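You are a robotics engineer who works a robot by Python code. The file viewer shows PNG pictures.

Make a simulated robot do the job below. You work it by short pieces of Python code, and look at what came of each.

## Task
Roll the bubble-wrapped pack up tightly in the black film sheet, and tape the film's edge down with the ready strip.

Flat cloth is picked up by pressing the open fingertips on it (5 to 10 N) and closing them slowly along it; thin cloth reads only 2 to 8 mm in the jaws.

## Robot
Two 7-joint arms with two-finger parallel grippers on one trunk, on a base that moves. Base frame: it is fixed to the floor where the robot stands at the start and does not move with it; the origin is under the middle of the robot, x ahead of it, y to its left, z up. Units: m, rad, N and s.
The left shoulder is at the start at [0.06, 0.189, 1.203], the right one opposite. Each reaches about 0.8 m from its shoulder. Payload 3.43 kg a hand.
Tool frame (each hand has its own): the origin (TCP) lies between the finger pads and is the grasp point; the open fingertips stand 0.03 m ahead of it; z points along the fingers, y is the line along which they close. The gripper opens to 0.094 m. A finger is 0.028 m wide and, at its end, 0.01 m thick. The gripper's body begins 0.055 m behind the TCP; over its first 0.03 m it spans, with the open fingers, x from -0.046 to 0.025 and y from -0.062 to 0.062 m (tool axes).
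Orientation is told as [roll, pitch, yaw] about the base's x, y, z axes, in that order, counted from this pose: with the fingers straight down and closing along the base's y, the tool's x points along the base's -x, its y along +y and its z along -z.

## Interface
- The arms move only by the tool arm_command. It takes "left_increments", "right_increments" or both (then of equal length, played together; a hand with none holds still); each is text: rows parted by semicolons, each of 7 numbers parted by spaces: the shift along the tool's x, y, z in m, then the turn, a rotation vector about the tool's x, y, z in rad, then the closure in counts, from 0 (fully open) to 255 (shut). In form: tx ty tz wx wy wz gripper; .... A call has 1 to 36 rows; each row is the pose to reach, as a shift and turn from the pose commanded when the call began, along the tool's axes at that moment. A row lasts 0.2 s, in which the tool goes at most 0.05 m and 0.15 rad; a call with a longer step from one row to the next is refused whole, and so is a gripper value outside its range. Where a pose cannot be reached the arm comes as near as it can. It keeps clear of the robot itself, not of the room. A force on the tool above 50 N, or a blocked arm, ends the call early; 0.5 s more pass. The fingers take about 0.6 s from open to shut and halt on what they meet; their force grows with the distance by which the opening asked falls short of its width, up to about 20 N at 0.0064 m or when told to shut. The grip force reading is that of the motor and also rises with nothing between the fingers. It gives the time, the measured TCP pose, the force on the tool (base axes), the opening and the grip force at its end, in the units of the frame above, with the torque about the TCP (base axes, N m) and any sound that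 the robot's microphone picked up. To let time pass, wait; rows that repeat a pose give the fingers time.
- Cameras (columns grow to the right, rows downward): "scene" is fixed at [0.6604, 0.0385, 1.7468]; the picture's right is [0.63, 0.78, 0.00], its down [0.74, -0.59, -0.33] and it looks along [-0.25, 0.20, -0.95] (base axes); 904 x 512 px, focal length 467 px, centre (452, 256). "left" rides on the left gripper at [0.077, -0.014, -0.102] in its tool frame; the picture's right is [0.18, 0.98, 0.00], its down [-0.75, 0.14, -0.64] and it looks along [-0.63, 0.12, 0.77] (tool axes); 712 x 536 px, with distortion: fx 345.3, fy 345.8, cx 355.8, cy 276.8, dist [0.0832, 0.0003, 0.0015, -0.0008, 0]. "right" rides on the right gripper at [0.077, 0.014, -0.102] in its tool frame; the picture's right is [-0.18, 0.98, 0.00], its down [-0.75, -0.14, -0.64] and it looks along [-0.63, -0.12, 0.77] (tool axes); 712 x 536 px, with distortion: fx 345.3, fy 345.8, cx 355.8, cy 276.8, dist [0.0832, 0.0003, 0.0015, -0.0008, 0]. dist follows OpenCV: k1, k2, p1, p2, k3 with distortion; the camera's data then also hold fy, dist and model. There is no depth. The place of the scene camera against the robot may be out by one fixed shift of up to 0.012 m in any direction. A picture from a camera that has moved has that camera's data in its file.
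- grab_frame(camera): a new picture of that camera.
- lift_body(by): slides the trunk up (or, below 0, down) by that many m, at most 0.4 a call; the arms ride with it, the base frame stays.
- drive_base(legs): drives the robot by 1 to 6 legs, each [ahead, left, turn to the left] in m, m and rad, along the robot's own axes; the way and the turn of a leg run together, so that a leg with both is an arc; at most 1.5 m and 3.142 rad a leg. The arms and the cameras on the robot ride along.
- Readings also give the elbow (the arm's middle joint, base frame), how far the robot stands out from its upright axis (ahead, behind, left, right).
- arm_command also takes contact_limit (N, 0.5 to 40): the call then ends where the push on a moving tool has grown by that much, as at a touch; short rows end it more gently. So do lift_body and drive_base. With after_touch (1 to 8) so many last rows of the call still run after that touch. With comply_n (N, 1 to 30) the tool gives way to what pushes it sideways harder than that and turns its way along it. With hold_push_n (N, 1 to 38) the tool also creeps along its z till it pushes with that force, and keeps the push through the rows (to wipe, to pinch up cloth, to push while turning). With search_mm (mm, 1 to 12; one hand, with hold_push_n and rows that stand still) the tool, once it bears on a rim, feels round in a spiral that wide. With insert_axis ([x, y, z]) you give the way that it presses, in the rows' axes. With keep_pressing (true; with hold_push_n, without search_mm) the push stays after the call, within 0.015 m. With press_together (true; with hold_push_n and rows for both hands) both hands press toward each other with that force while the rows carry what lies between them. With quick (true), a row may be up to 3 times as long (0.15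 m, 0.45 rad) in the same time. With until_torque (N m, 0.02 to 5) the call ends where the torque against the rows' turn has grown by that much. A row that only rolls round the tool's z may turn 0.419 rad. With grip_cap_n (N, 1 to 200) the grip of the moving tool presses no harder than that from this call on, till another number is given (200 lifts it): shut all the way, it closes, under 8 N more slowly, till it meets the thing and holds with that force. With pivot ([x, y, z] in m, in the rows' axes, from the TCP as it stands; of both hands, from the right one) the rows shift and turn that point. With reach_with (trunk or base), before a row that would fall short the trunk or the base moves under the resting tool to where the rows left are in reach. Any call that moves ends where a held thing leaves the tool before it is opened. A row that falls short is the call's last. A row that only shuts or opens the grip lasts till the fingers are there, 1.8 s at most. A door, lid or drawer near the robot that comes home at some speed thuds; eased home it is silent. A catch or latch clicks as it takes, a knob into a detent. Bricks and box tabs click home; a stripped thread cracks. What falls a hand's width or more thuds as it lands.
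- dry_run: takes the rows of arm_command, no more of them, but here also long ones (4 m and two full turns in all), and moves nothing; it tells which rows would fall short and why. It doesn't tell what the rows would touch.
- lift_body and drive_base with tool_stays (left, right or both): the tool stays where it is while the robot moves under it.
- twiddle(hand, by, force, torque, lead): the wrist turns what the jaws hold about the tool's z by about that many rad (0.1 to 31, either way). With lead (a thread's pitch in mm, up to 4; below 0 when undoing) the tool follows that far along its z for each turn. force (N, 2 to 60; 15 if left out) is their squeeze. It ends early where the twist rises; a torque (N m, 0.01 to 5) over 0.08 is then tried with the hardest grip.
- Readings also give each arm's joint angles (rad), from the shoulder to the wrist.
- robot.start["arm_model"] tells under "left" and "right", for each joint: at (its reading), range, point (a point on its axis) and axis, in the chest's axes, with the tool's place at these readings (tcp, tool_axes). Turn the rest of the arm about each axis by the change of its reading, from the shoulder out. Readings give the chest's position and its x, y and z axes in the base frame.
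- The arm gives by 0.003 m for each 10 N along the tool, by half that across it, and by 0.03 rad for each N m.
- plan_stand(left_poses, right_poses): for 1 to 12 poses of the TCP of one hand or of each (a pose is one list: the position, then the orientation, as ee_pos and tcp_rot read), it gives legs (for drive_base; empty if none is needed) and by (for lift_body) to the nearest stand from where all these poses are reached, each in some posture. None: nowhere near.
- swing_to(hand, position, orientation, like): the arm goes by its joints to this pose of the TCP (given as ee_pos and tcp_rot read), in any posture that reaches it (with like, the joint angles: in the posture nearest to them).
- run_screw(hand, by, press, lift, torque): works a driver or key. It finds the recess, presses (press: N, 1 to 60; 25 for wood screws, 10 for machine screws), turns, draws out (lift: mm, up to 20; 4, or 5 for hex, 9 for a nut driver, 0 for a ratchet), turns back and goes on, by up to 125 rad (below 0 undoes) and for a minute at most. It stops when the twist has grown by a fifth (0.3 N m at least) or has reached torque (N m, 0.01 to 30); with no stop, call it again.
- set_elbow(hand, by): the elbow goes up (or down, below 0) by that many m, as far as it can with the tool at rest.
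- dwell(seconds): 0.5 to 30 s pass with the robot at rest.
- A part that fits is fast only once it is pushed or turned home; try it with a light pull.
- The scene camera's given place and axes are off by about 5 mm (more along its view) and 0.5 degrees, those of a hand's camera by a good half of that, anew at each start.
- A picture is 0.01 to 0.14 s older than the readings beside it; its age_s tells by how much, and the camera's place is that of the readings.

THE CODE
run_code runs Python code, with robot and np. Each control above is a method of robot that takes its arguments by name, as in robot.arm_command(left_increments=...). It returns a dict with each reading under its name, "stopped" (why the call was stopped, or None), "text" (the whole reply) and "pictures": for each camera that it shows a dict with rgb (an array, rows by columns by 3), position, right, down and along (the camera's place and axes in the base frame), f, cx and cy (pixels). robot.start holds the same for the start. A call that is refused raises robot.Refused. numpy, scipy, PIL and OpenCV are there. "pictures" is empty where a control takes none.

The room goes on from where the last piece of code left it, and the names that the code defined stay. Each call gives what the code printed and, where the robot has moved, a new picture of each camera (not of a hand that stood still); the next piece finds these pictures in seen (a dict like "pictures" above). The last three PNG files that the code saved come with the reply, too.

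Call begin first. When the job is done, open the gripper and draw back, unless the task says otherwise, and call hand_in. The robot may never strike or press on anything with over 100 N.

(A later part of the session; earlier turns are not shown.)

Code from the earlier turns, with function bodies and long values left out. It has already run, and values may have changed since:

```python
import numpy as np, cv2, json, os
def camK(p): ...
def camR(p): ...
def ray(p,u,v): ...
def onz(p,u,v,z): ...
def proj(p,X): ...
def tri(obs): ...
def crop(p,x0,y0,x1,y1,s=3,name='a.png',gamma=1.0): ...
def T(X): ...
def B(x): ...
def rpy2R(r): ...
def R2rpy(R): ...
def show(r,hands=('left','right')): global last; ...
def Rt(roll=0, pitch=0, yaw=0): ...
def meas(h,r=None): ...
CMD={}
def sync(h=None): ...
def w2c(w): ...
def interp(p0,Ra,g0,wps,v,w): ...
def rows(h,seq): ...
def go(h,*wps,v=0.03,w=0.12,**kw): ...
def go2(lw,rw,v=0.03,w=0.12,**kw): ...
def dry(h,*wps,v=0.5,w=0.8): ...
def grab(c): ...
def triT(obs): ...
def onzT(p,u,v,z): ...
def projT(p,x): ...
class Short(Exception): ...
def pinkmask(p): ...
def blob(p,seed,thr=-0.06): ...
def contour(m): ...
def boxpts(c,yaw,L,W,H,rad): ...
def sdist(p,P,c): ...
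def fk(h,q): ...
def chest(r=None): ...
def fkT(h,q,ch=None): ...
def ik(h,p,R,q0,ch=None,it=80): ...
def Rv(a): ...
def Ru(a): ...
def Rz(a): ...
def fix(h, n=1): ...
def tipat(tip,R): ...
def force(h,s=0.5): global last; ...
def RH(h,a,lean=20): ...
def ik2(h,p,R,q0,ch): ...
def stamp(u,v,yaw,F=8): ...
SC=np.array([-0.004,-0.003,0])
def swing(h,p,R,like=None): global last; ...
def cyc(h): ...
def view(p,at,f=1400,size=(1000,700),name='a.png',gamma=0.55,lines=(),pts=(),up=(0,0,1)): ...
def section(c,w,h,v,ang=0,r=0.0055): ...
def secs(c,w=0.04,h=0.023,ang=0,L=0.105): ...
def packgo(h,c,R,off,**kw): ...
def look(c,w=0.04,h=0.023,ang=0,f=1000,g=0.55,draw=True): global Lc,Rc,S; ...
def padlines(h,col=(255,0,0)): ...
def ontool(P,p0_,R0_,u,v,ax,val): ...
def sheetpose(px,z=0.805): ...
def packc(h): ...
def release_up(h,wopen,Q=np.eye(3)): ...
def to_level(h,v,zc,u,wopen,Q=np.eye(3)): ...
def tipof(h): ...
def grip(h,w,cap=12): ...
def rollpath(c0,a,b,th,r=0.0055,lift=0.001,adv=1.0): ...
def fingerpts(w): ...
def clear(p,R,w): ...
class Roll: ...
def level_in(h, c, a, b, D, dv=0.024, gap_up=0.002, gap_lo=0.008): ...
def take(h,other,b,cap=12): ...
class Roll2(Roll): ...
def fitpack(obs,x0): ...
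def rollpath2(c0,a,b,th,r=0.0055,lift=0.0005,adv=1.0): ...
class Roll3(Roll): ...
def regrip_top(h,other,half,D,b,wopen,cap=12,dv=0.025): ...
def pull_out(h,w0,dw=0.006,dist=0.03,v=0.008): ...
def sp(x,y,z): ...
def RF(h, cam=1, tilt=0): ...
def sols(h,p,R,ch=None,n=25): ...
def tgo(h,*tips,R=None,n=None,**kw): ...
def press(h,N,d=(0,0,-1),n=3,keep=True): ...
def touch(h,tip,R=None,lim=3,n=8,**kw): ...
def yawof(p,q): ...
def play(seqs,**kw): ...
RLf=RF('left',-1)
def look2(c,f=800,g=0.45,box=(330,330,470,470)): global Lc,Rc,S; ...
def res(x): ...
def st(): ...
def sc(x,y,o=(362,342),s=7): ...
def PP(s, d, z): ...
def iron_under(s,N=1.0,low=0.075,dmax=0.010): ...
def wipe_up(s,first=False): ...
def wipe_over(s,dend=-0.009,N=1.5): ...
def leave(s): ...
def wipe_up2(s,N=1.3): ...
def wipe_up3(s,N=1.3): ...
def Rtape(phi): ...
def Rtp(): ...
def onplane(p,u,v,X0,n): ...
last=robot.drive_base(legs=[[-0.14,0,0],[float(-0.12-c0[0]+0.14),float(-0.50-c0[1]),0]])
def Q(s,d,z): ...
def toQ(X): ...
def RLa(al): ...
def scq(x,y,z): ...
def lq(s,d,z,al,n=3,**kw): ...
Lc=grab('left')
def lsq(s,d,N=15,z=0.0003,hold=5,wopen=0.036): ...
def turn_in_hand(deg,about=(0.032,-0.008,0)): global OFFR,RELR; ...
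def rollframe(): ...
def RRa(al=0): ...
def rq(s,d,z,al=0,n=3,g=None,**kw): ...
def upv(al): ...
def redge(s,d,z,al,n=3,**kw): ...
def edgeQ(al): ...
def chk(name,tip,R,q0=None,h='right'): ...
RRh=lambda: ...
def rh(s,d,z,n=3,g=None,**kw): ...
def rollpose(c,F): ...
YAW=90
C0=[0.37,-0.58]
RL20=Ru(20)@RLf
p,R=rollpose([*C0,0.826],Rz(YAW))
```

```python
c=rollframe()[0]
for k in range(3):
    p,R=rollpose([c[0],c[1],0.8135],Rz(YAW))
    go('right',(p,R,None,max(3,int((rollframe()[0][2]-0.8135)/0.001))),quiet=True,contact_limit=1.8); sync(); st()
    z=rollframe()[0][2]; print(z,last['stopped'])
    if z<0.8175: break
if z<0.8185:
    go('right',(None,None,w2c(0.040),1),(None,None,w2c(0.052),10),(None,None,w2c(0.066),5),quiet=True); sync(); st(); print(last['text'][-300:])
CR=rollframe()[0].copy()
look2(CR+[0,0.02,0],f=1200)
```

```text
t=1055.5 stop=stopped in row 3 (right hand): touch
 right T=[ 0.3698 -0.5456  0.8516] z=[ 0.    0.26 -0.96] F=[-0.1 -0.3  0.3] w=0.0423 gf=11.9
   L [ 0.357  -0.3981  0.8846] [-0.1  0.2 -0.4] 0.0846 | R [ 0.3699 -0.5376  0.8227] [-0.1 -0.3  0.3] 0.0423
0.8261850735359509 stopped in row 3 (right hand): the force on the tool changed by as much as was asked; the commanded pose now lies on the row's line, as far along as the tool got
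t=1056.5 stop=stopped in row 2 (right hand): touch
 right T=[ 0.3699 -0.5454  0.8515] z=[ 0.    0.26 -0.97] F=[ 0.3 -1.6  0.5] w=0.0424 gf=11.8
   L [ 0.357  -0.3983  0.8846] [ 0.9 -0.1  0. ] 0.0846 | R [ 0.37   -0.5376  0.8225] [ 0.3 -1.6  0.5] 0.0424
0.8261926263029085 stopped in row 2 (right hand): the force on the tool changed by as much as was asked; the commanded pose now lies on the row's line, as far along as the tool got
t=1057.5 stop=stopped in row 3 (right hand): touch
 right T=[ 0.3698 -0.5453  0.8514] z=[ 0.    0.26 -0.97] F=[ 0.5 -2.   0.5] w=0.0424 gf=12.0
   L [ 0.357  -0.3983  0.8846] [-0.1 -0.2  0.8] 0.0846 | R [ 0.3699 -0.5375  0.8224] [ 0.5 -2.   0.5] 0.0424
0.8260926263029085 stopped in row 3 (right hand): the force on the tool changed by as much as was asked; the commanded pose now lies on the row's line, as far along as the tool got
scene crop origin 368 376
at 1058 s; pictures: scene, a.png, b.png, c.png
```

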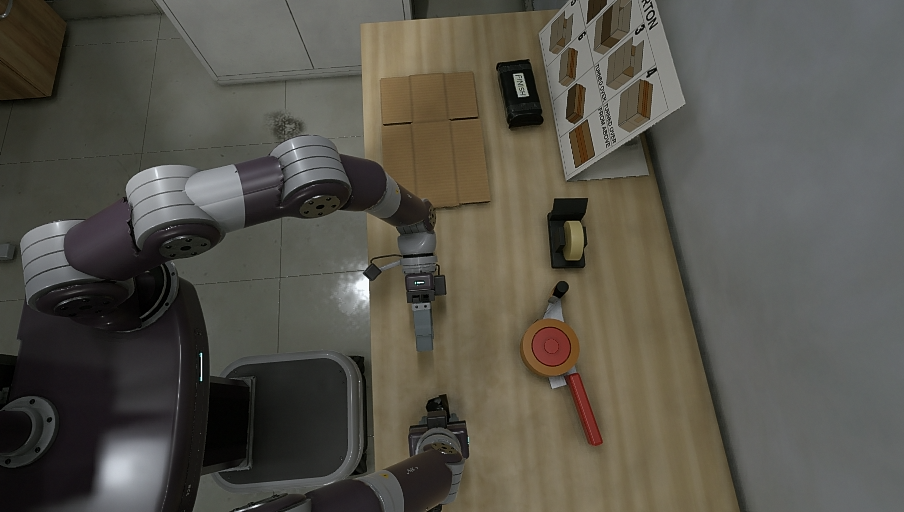

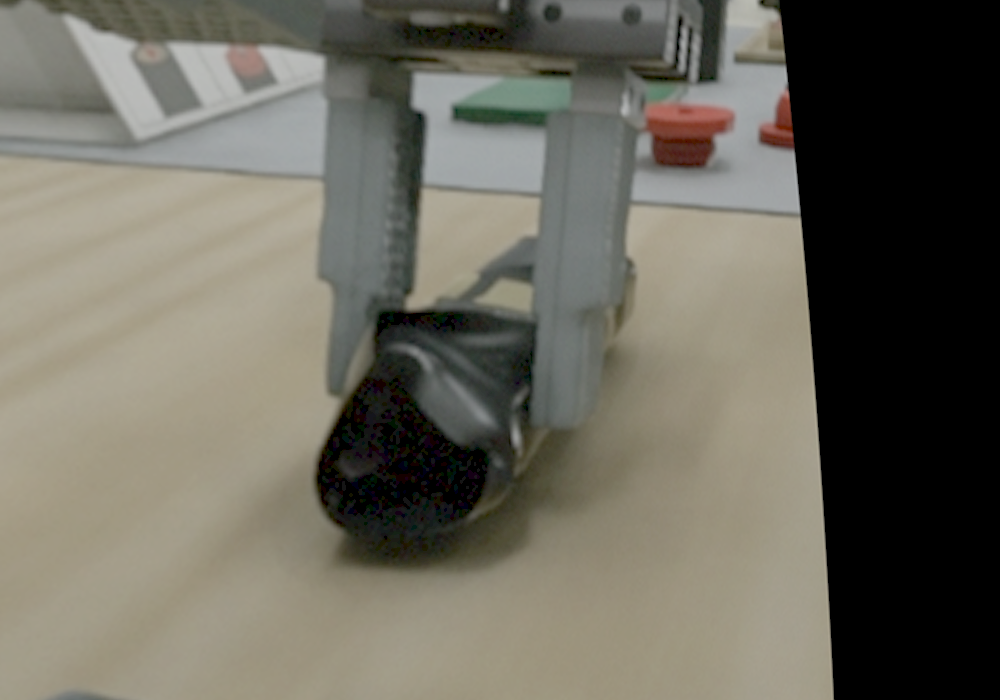

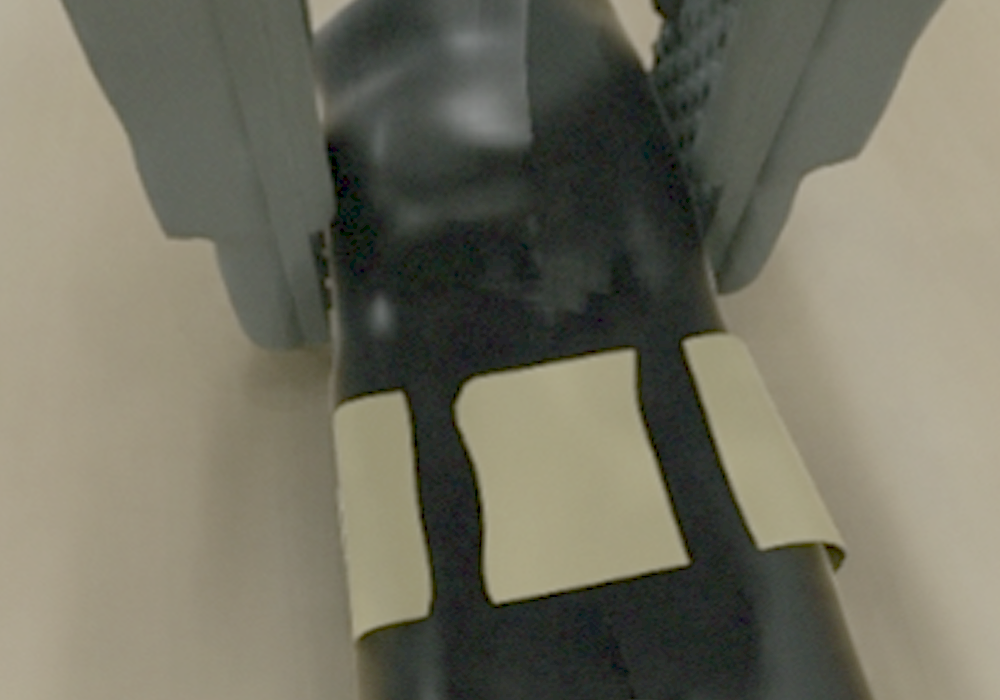

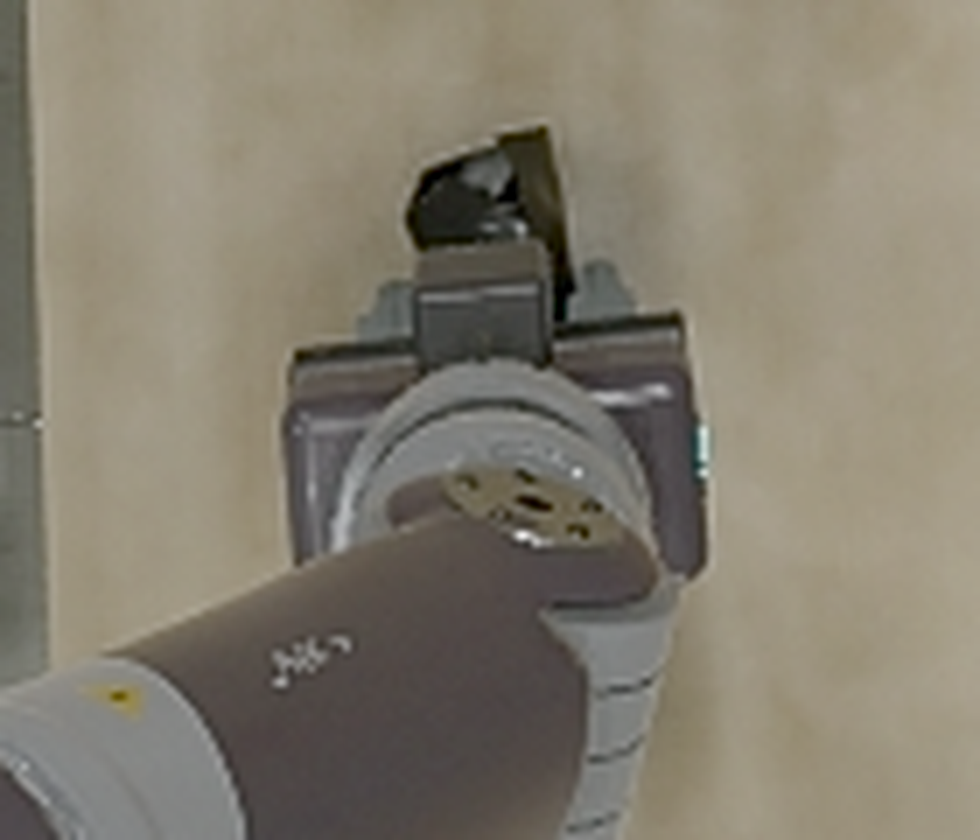

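```python
r=robot.dwell(seconds=1.5); print(T(r['right_wrist_force']),T(r['right_moment']),r['right_gripper_width'],T(r['right_elbow']))
Rs=Rz(40)@Ru(15)@RLf
print(Rs.round(2))
tp=np.array([0.265,-0.47,0.875])
print('cam',tipat(tp,Rs)+Rs@np.array([0.077,-0.014,-0.102]))
dry('left',(tipat(tp,Rs),Rs,None),v=0.02,w=0.08)
```

```text
[ 2.4781 -1.3413 -0.7   ] [0.   0.   0.04] 0.0424 [ 0.2186 -0.6273  1.2792]
[[-0.77 -0.17  0.62]
 [-0.64  0.2  -0.74]
 [ 0.   -0.97 -0.26]]
cam [ 0.1264 -0.4246  0.9227]
every row is in reach
at 1059 s; pictures: scene
```

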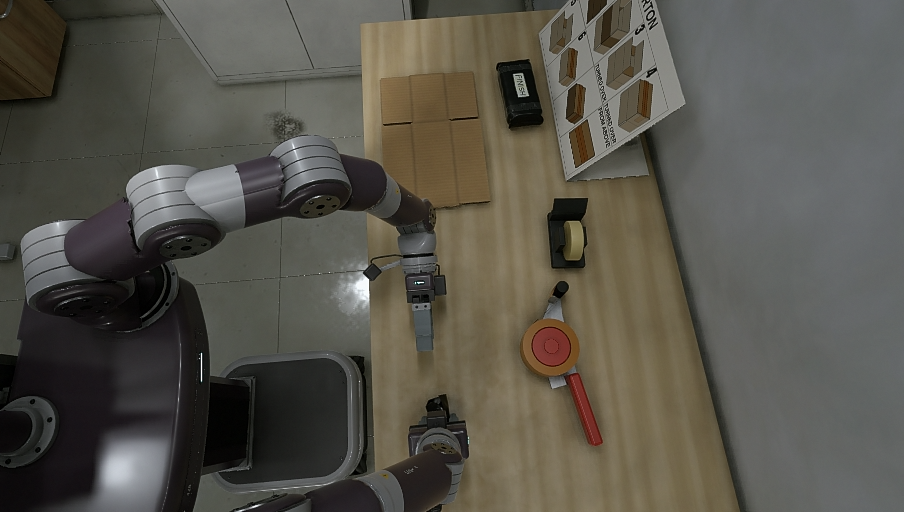

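```python
go('left',(tipat(tp,Rs),Rs,w2c(0.07)),v=0.025,w=0.12,quiet=True); sync(); st()
look2(Q(0.0,0,0),f=1400)
print(T(last['right_wrist_force']))
```

```text
L [ 0.2656 -0.4694  0.8746] [-0.1  0.   0. ] 0.0696 | R [ 0.3697 -0.5375  0.8226] [ 2.3 -2.9 -0.1] 0.0424
scene crop origin 369 388
[ 2.3228 -2.8956 -0.1   ]
at 1061 s; pictures: scene, left, a.png, b.png, c.png
```

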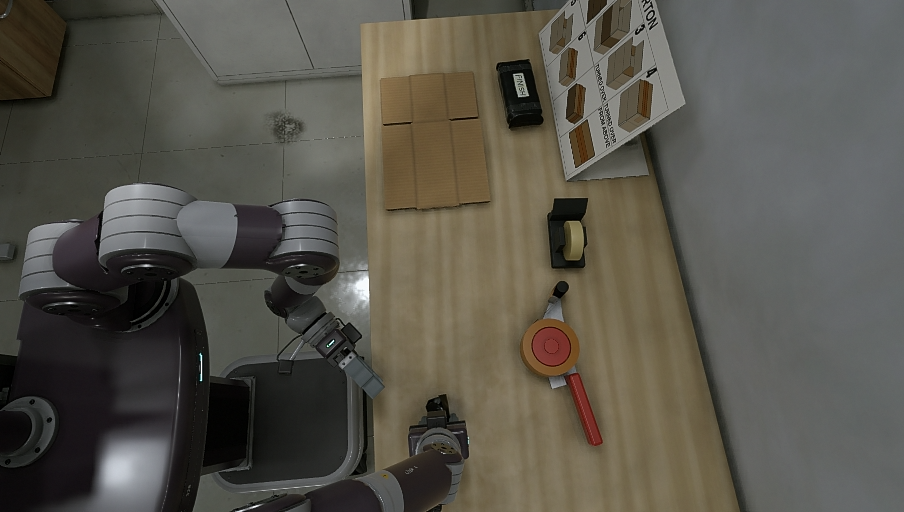

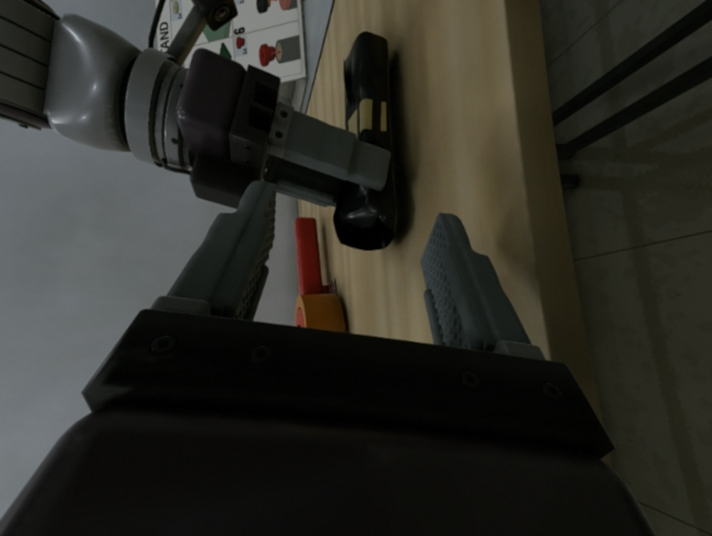

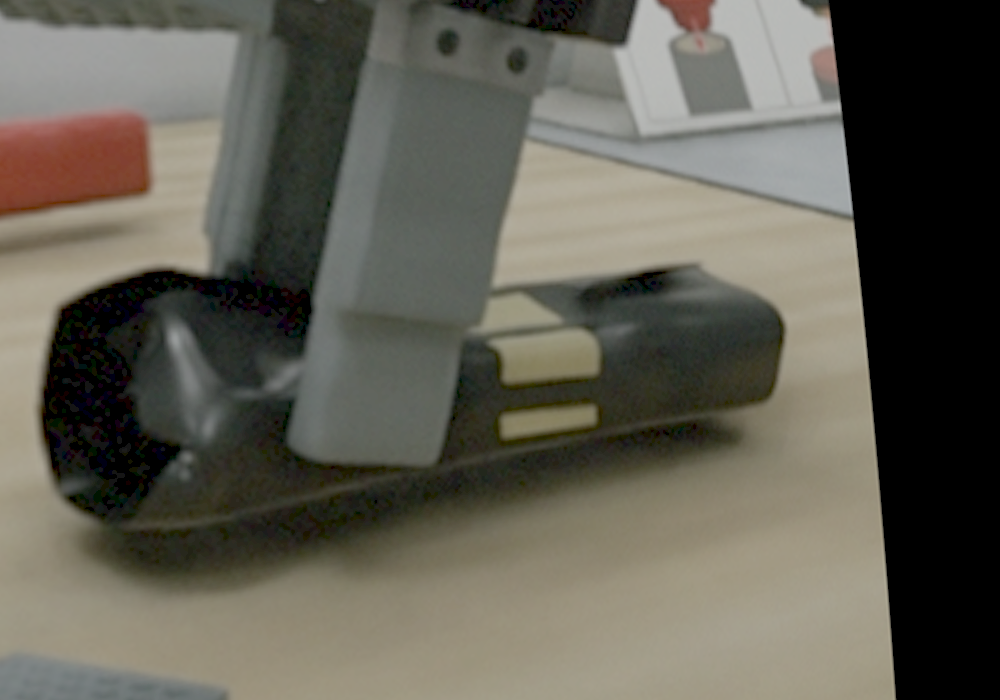

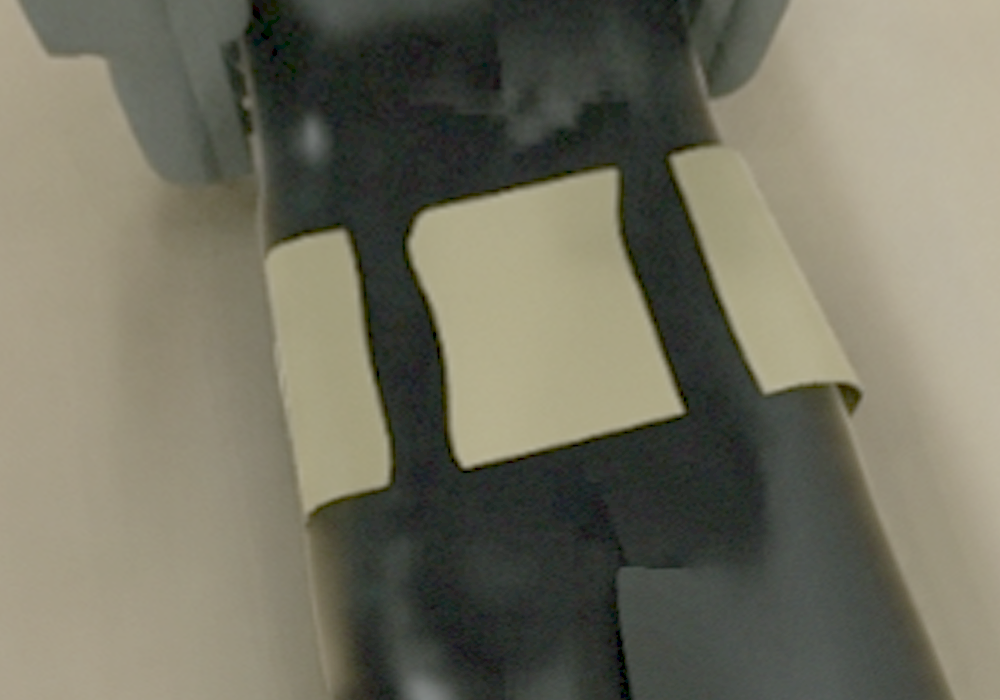

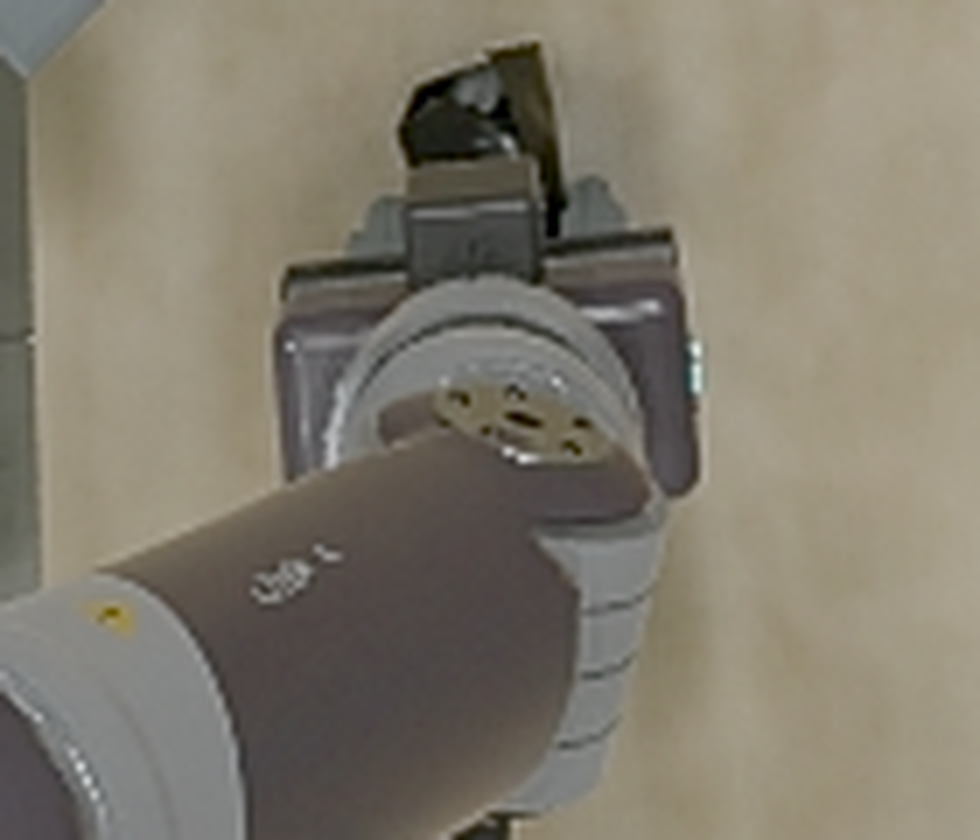

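```python
c=rollframe()[0]
for k in range(3):
    p,R=rollpose([c[0],c[1],0.8143],Rz(YAW))
    go('right',(p,R,None,max(2,int((rollframe()[0][2]-0.8143)/0.0015))),quiet=True,contact_limit=5); sync(); st()
    z=rollframe()[0][2]; print(z,last['stopped'])
    if z<0.8165: break
CR=rollframe()[0].copy()
if z<0.8175:
    go('right',(None,None,w2c(0.040),1),(None,None,w2c(0.052),8),(None,None,w2c(0.066),5),quiet=True); sync(); st(); print(last['text'][-300:])
look2(CR,f=1400)
```

```text
L [ 0.2654 -0.4693  0.8749] [ 0.2 -0.2  0.5] 0.0696 | R [ 0.3701 -0.5369  0.8104] [-0.7  0.5  3.9] 0.0425
0.8140929831914412 None
   L [ 0.2657 -0.4694  0.8748] [ 1.   0.2 -0.4] 0.0696 | R [ 0.3698 -0.5359  0.8091] [-1.  -0.2 -0.9] 0.0658
runk travel left (down, up): [-0.758, 0.232]
robot x, y, heading: [0.3373, -0.3789, 0.969]
stands out: [0.547, 0.265, 0.258, 0.266]
chest position: [0.3405, -0.3782, 1.1863]
chest axes: [[0.5661, 0.8244, -0.0021], [-0.8244, 0.5661, -0.0003], [0.001, 0.0019, 1.0]]
stops so far: 2, the hardest at 88 N
scene crop origin 369 387
at 1066 s; pictures: scene, right, a.png, b.png, c.png
```

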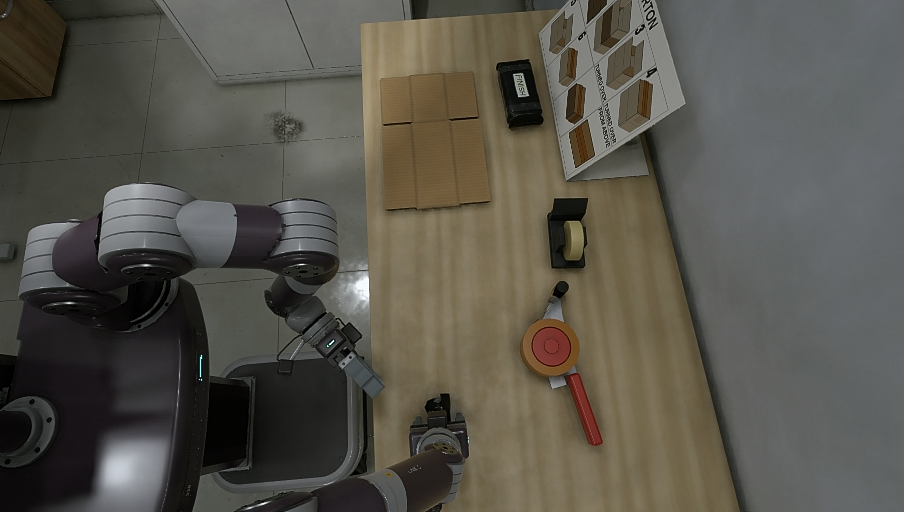

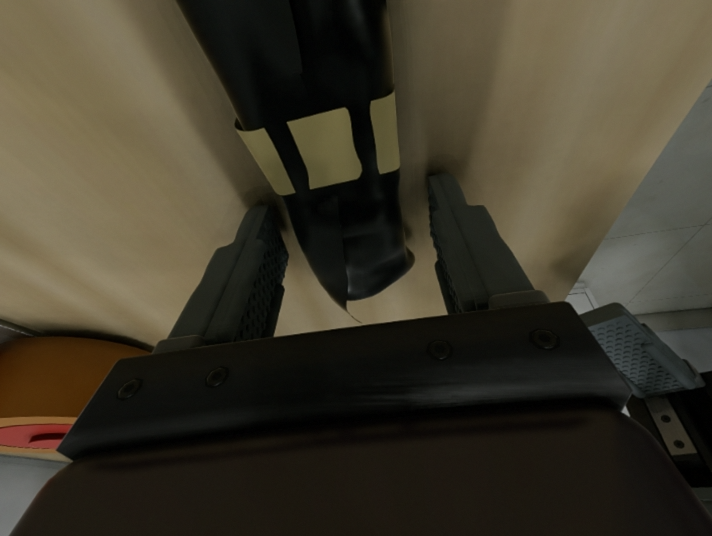

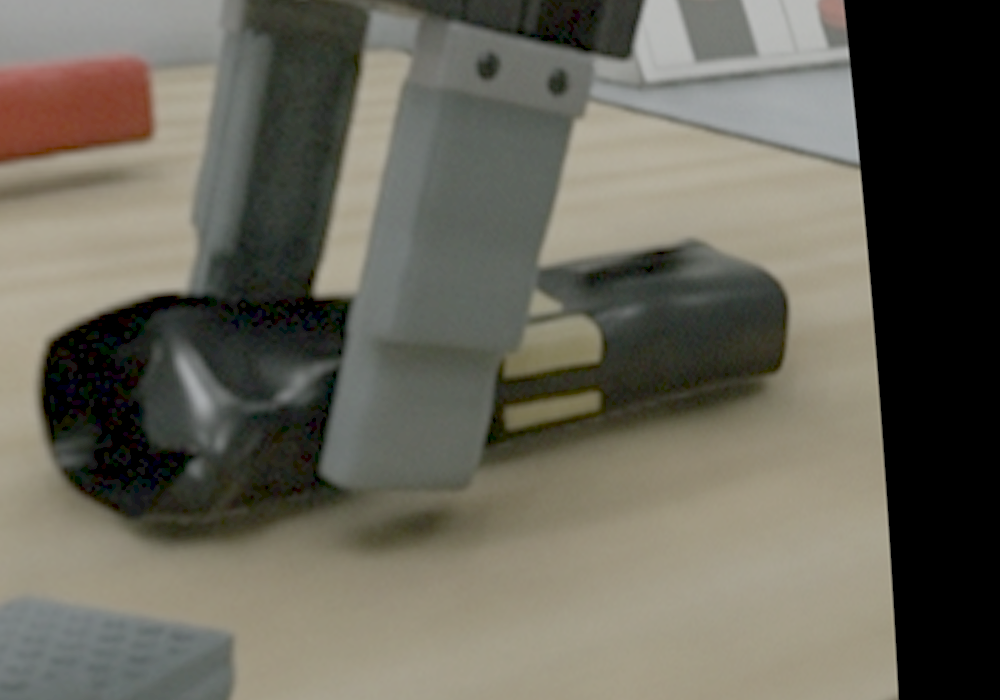

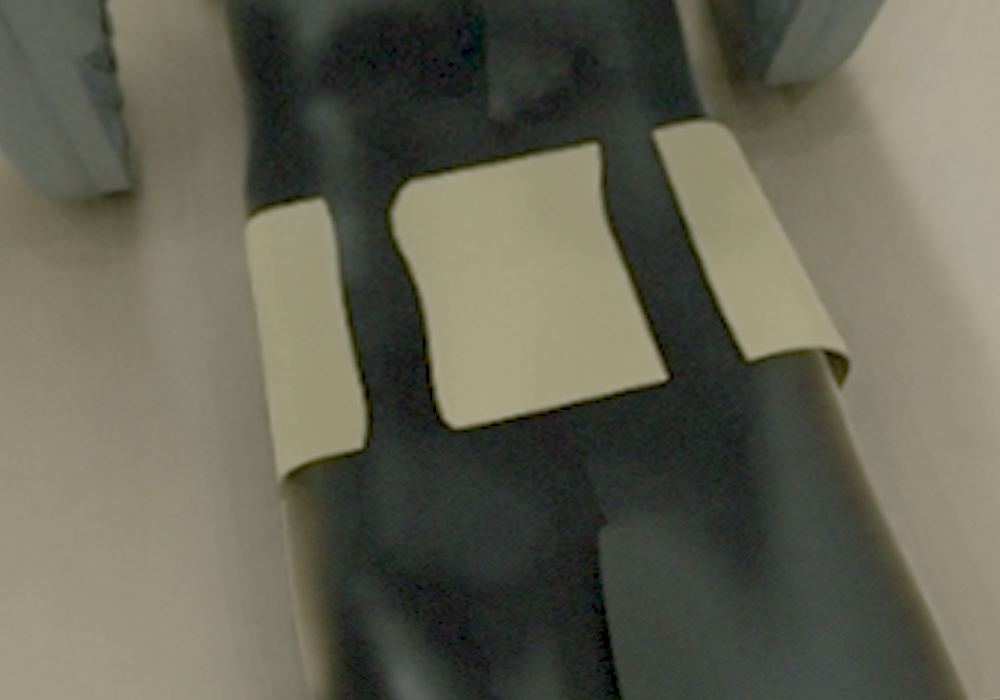

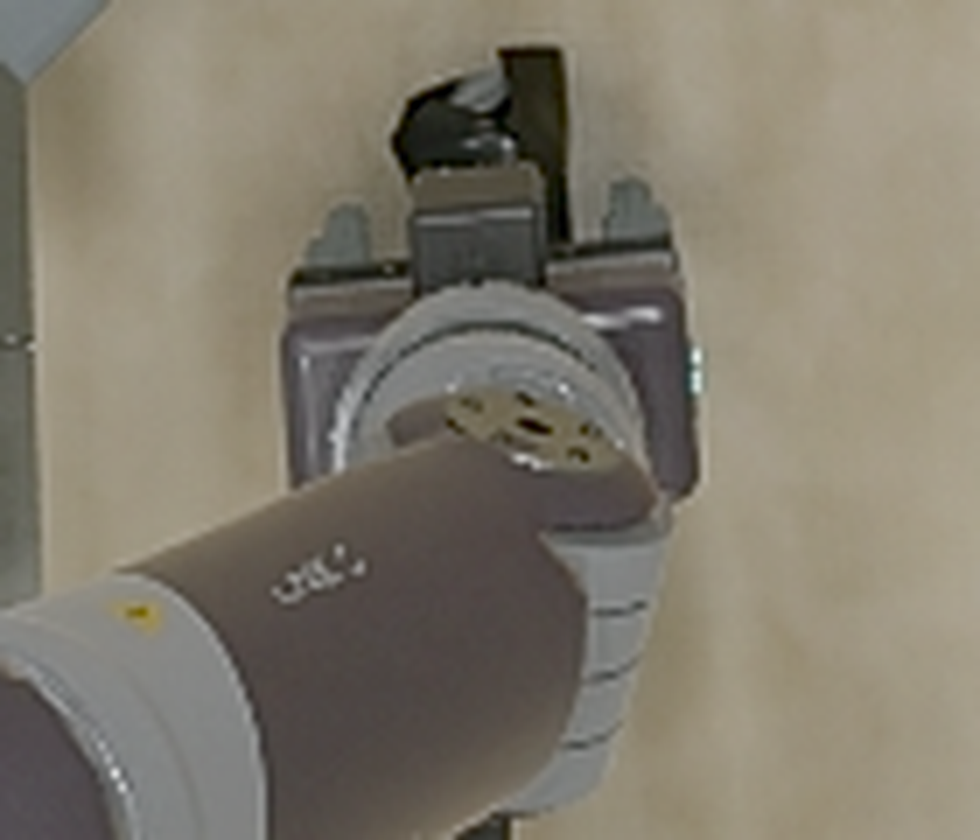

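```python
p,R=CMD['right']
go('right',(p+[0,0,0.04],None,None,6),quiet=True,contact_limit=5); sync(); st()
p,R=CMD['right']
go('right',(p+[0,-0.05,0.04],None,w2c(0.09),5),quiet=True); sync(); st()
look2(CR+[0,0.01,0],f=1100)
```

```text
L [ 0.2656 -0.4694  0.8748] [0.2 0.1 0.3] 0.0696 | R [ 0.3692 -0.5367  0.8498] [-1.  0.  1.] 0.0658
   L [ 0.2656 -0.4696  0.8748] [0.2 0.5 0.4] 0.0696 | R [ 0.37   -0.5847  0.8905] [ 0.4 -0.2  0.1] 0.0903
scene crop origin 368 382
at 1070 s; pictures: scene, right, a.png, b.png, c.png
```

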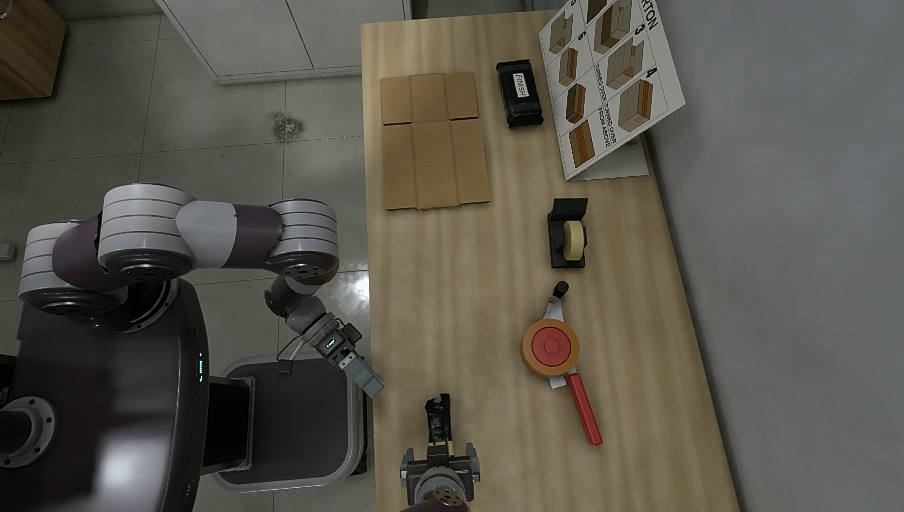

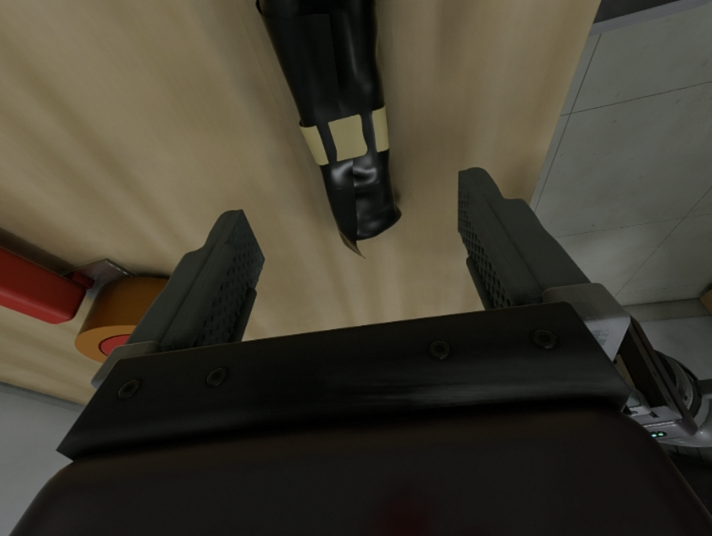

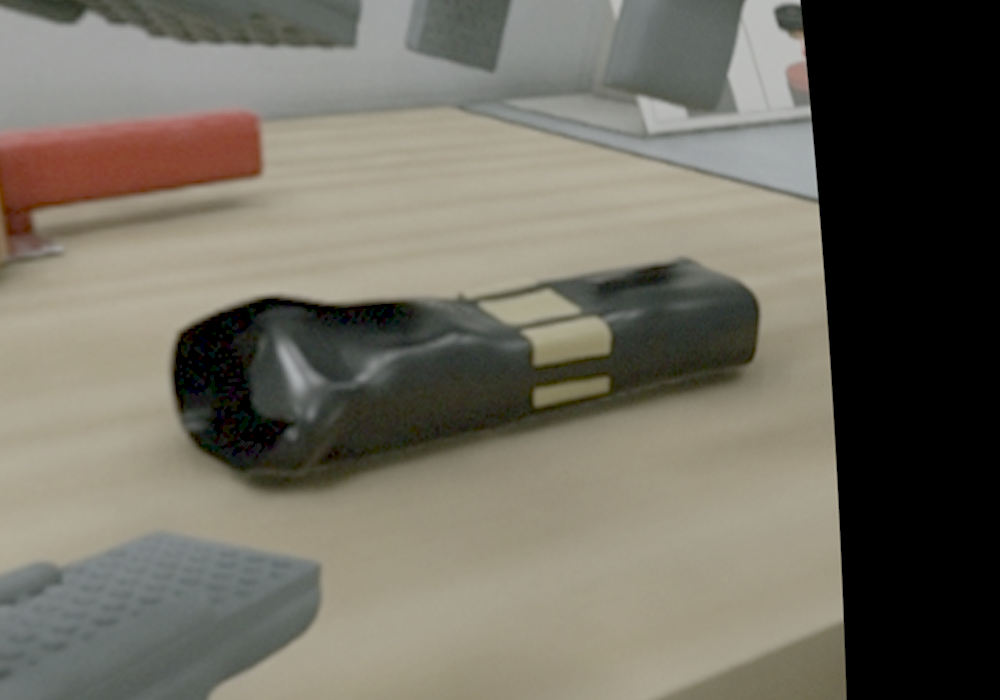

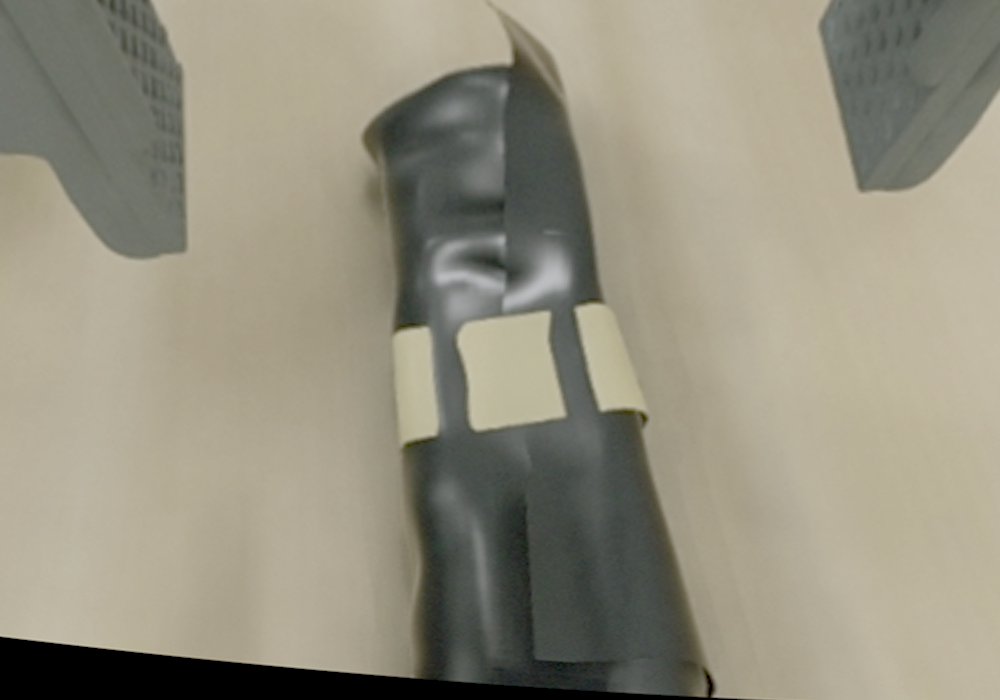

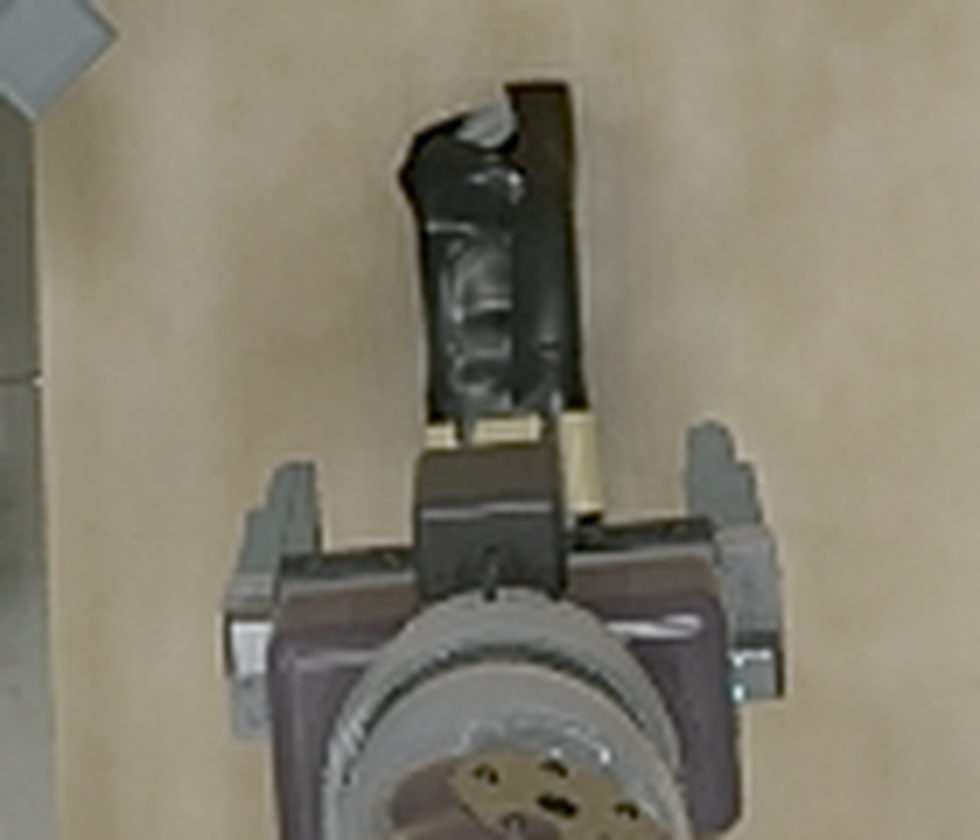

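```python
L0=grab('left')
p,R=CMD['right']
go('right',(p+[0.03,-0.10,0.05],None,None,8),quiet=True); sync(); st()
r=robot.dwell(seconds=15)
look2(CR+[0,0.01,0],f=1100)
d=np.abs(Lc['rgb'].astype(float)-L0['rgb'].astype(float)).mean(2)
q=projT(Lc,CR)[0]; print(q, d[int(q[1]-110):int(q[1]+120),int(q[0]-30):int(q[0]+35)].mean())
```

```text
L [ 0.2657 -0.4697  0.8748] [0.2 0.4 0.6] 0.0696 | R [ 0.3992 -0.6859  0.9386] [ 1.1 -0.8  0.7] 0.0903
scene crop origin 368 382
[376.3305 132.198 ] 3.2111259754738017
at 1087 s; pictures: scene, right, a.png, b.png, c.png
```

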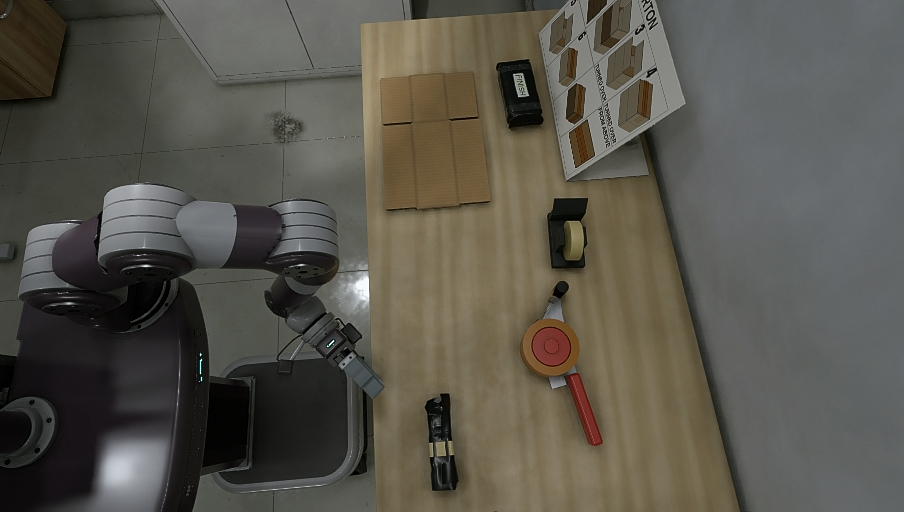

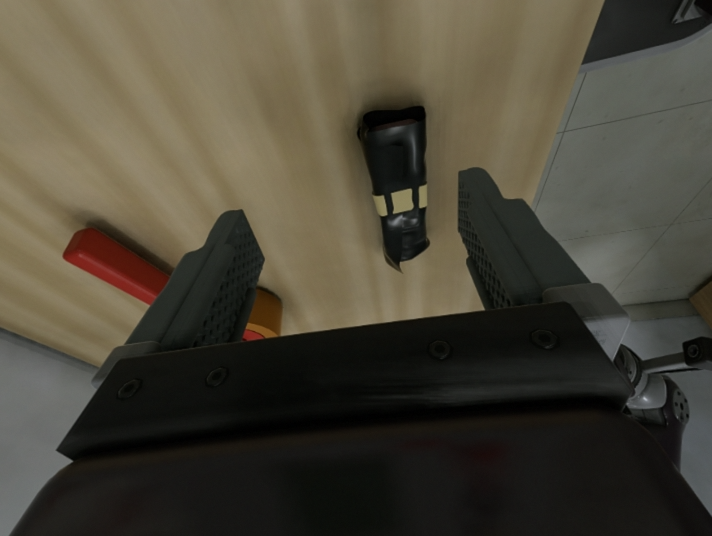

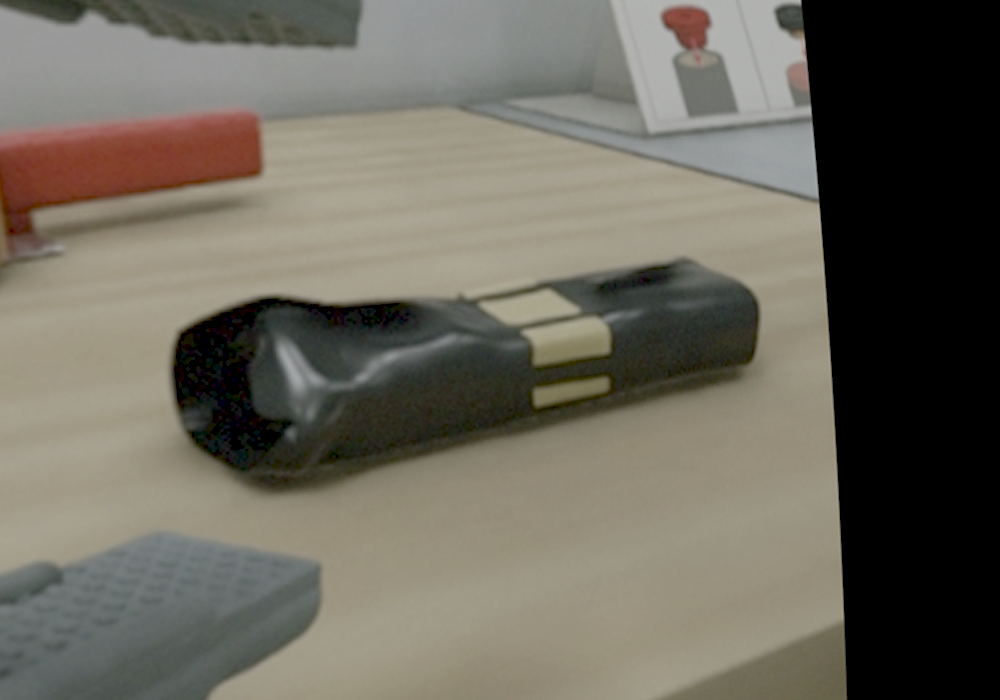

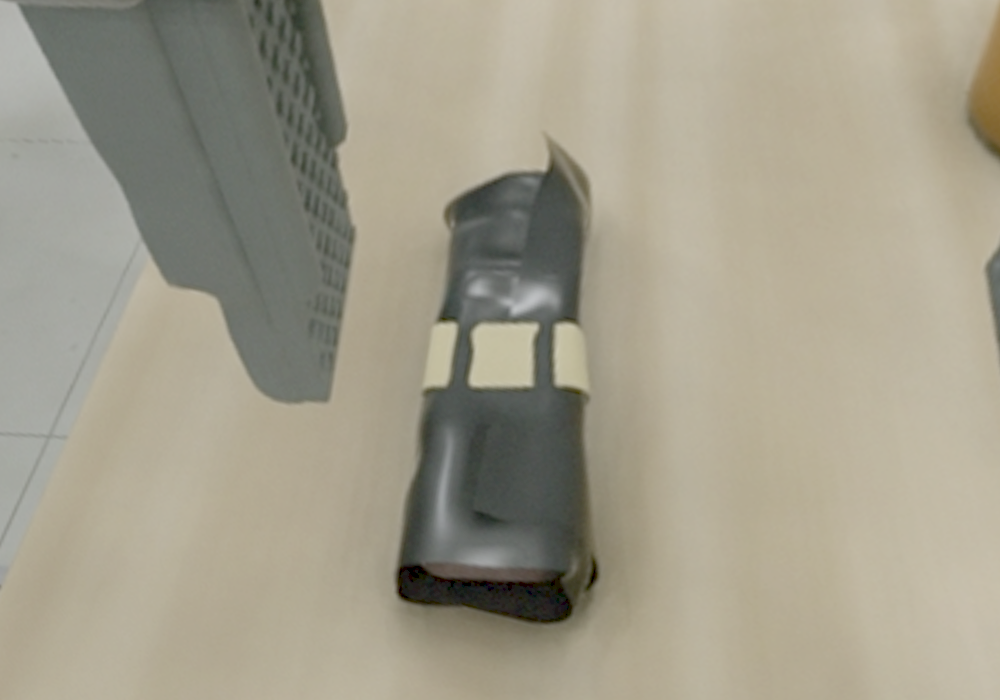

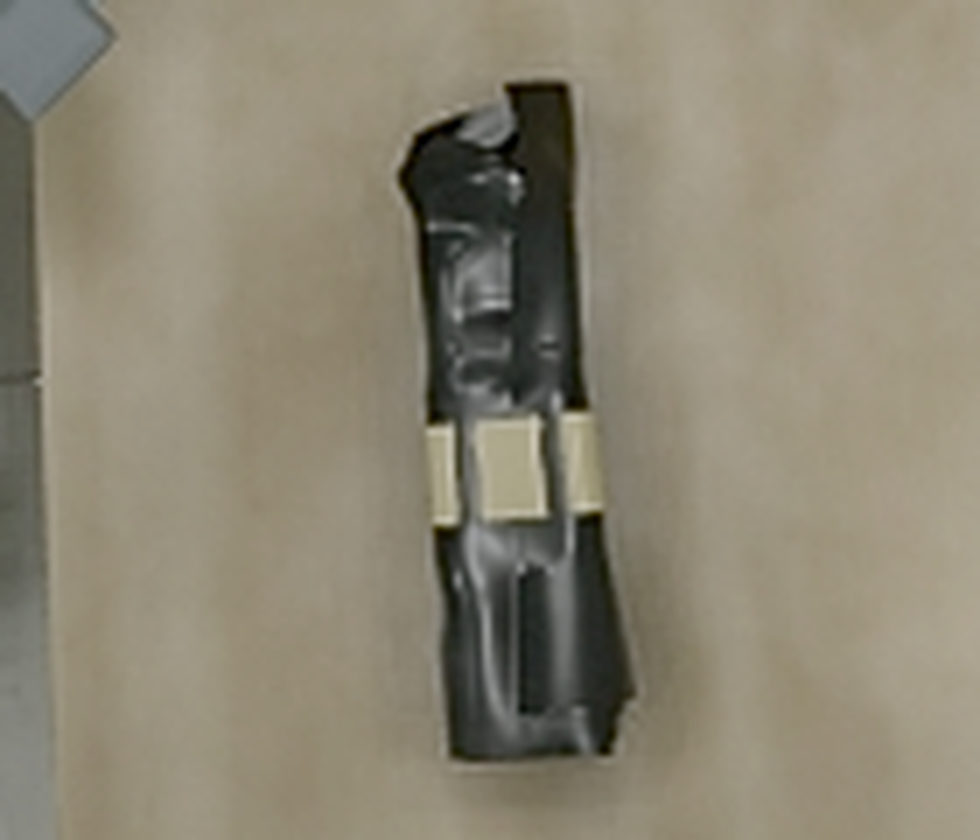

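```python
p,R=CMD['left']
go('left',(p+[0,0.03,0.08],None,None),(p+[0.02,0.16,0.17],None,0),v=0.025,quiet=True,contact_limit=10); sync(); st()
p,R=CMD['right']
try:
    go('right',(p+[-0.02,-0.02,0.09],None,0),v=0.02,quiet=True,contact_limit=10); sync()
except Short: print('right stays')
st()
r=robot.dwell(seconds=5); print(r['text'][-200:])
S=grab('scene')
from PIL import Image
a=np.asarray(robot.start['pictures']['scene']['rgb'])[:,330:760]; b=np.asarray(S['rgb'])[:,330:760]
Image.fromarray(np.hstack([a,b]).astype(np.uint8)).resize((1720,1024),Image.LANCZOS).save('a.png')
q=projT(S,CR+[0,0.01,0]-SC)[0]; crop(S,int(q[0]-70),392,int(q[0]+70),512,7,'c.png',0.6)
Rc=grab('right'); view(Rc,CR,f=1500,name='b.png',gamma=0.45); print(last['left_gripper_width'],last['right_gripper_width'])
```

```text
L [ 0.2842 -0.3112  1.0464] [-1.2  0.2 -0.3] 0.0937 | R [ 0.3995 -0.6838  0.9388] [-0.1  0.1  0.7] 0.0903
   L [ 0.2845 -0.311   1.0465] [ 0.4 -0.3  0.4] 0.0937 | R [ 0.3801 -0.7029  1.0285] [ 0.7 -0.1 -1.3] 0.093
: [0.568, 0.265, 0.422, 0.346]
chest position: [0.3382, -0.3788, 1.1856]
chest axes: [[0.5661, 0.8244, -0.0017], [-0.8244, 0.5661, -0.0003], [0.0007, 0.0016, 1.0]]
stops so far: 2, the hardest at 88 N
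0.0937 0.093
at 1107 s; pictures: scene, right, left, a.png, c.png, b.png
```

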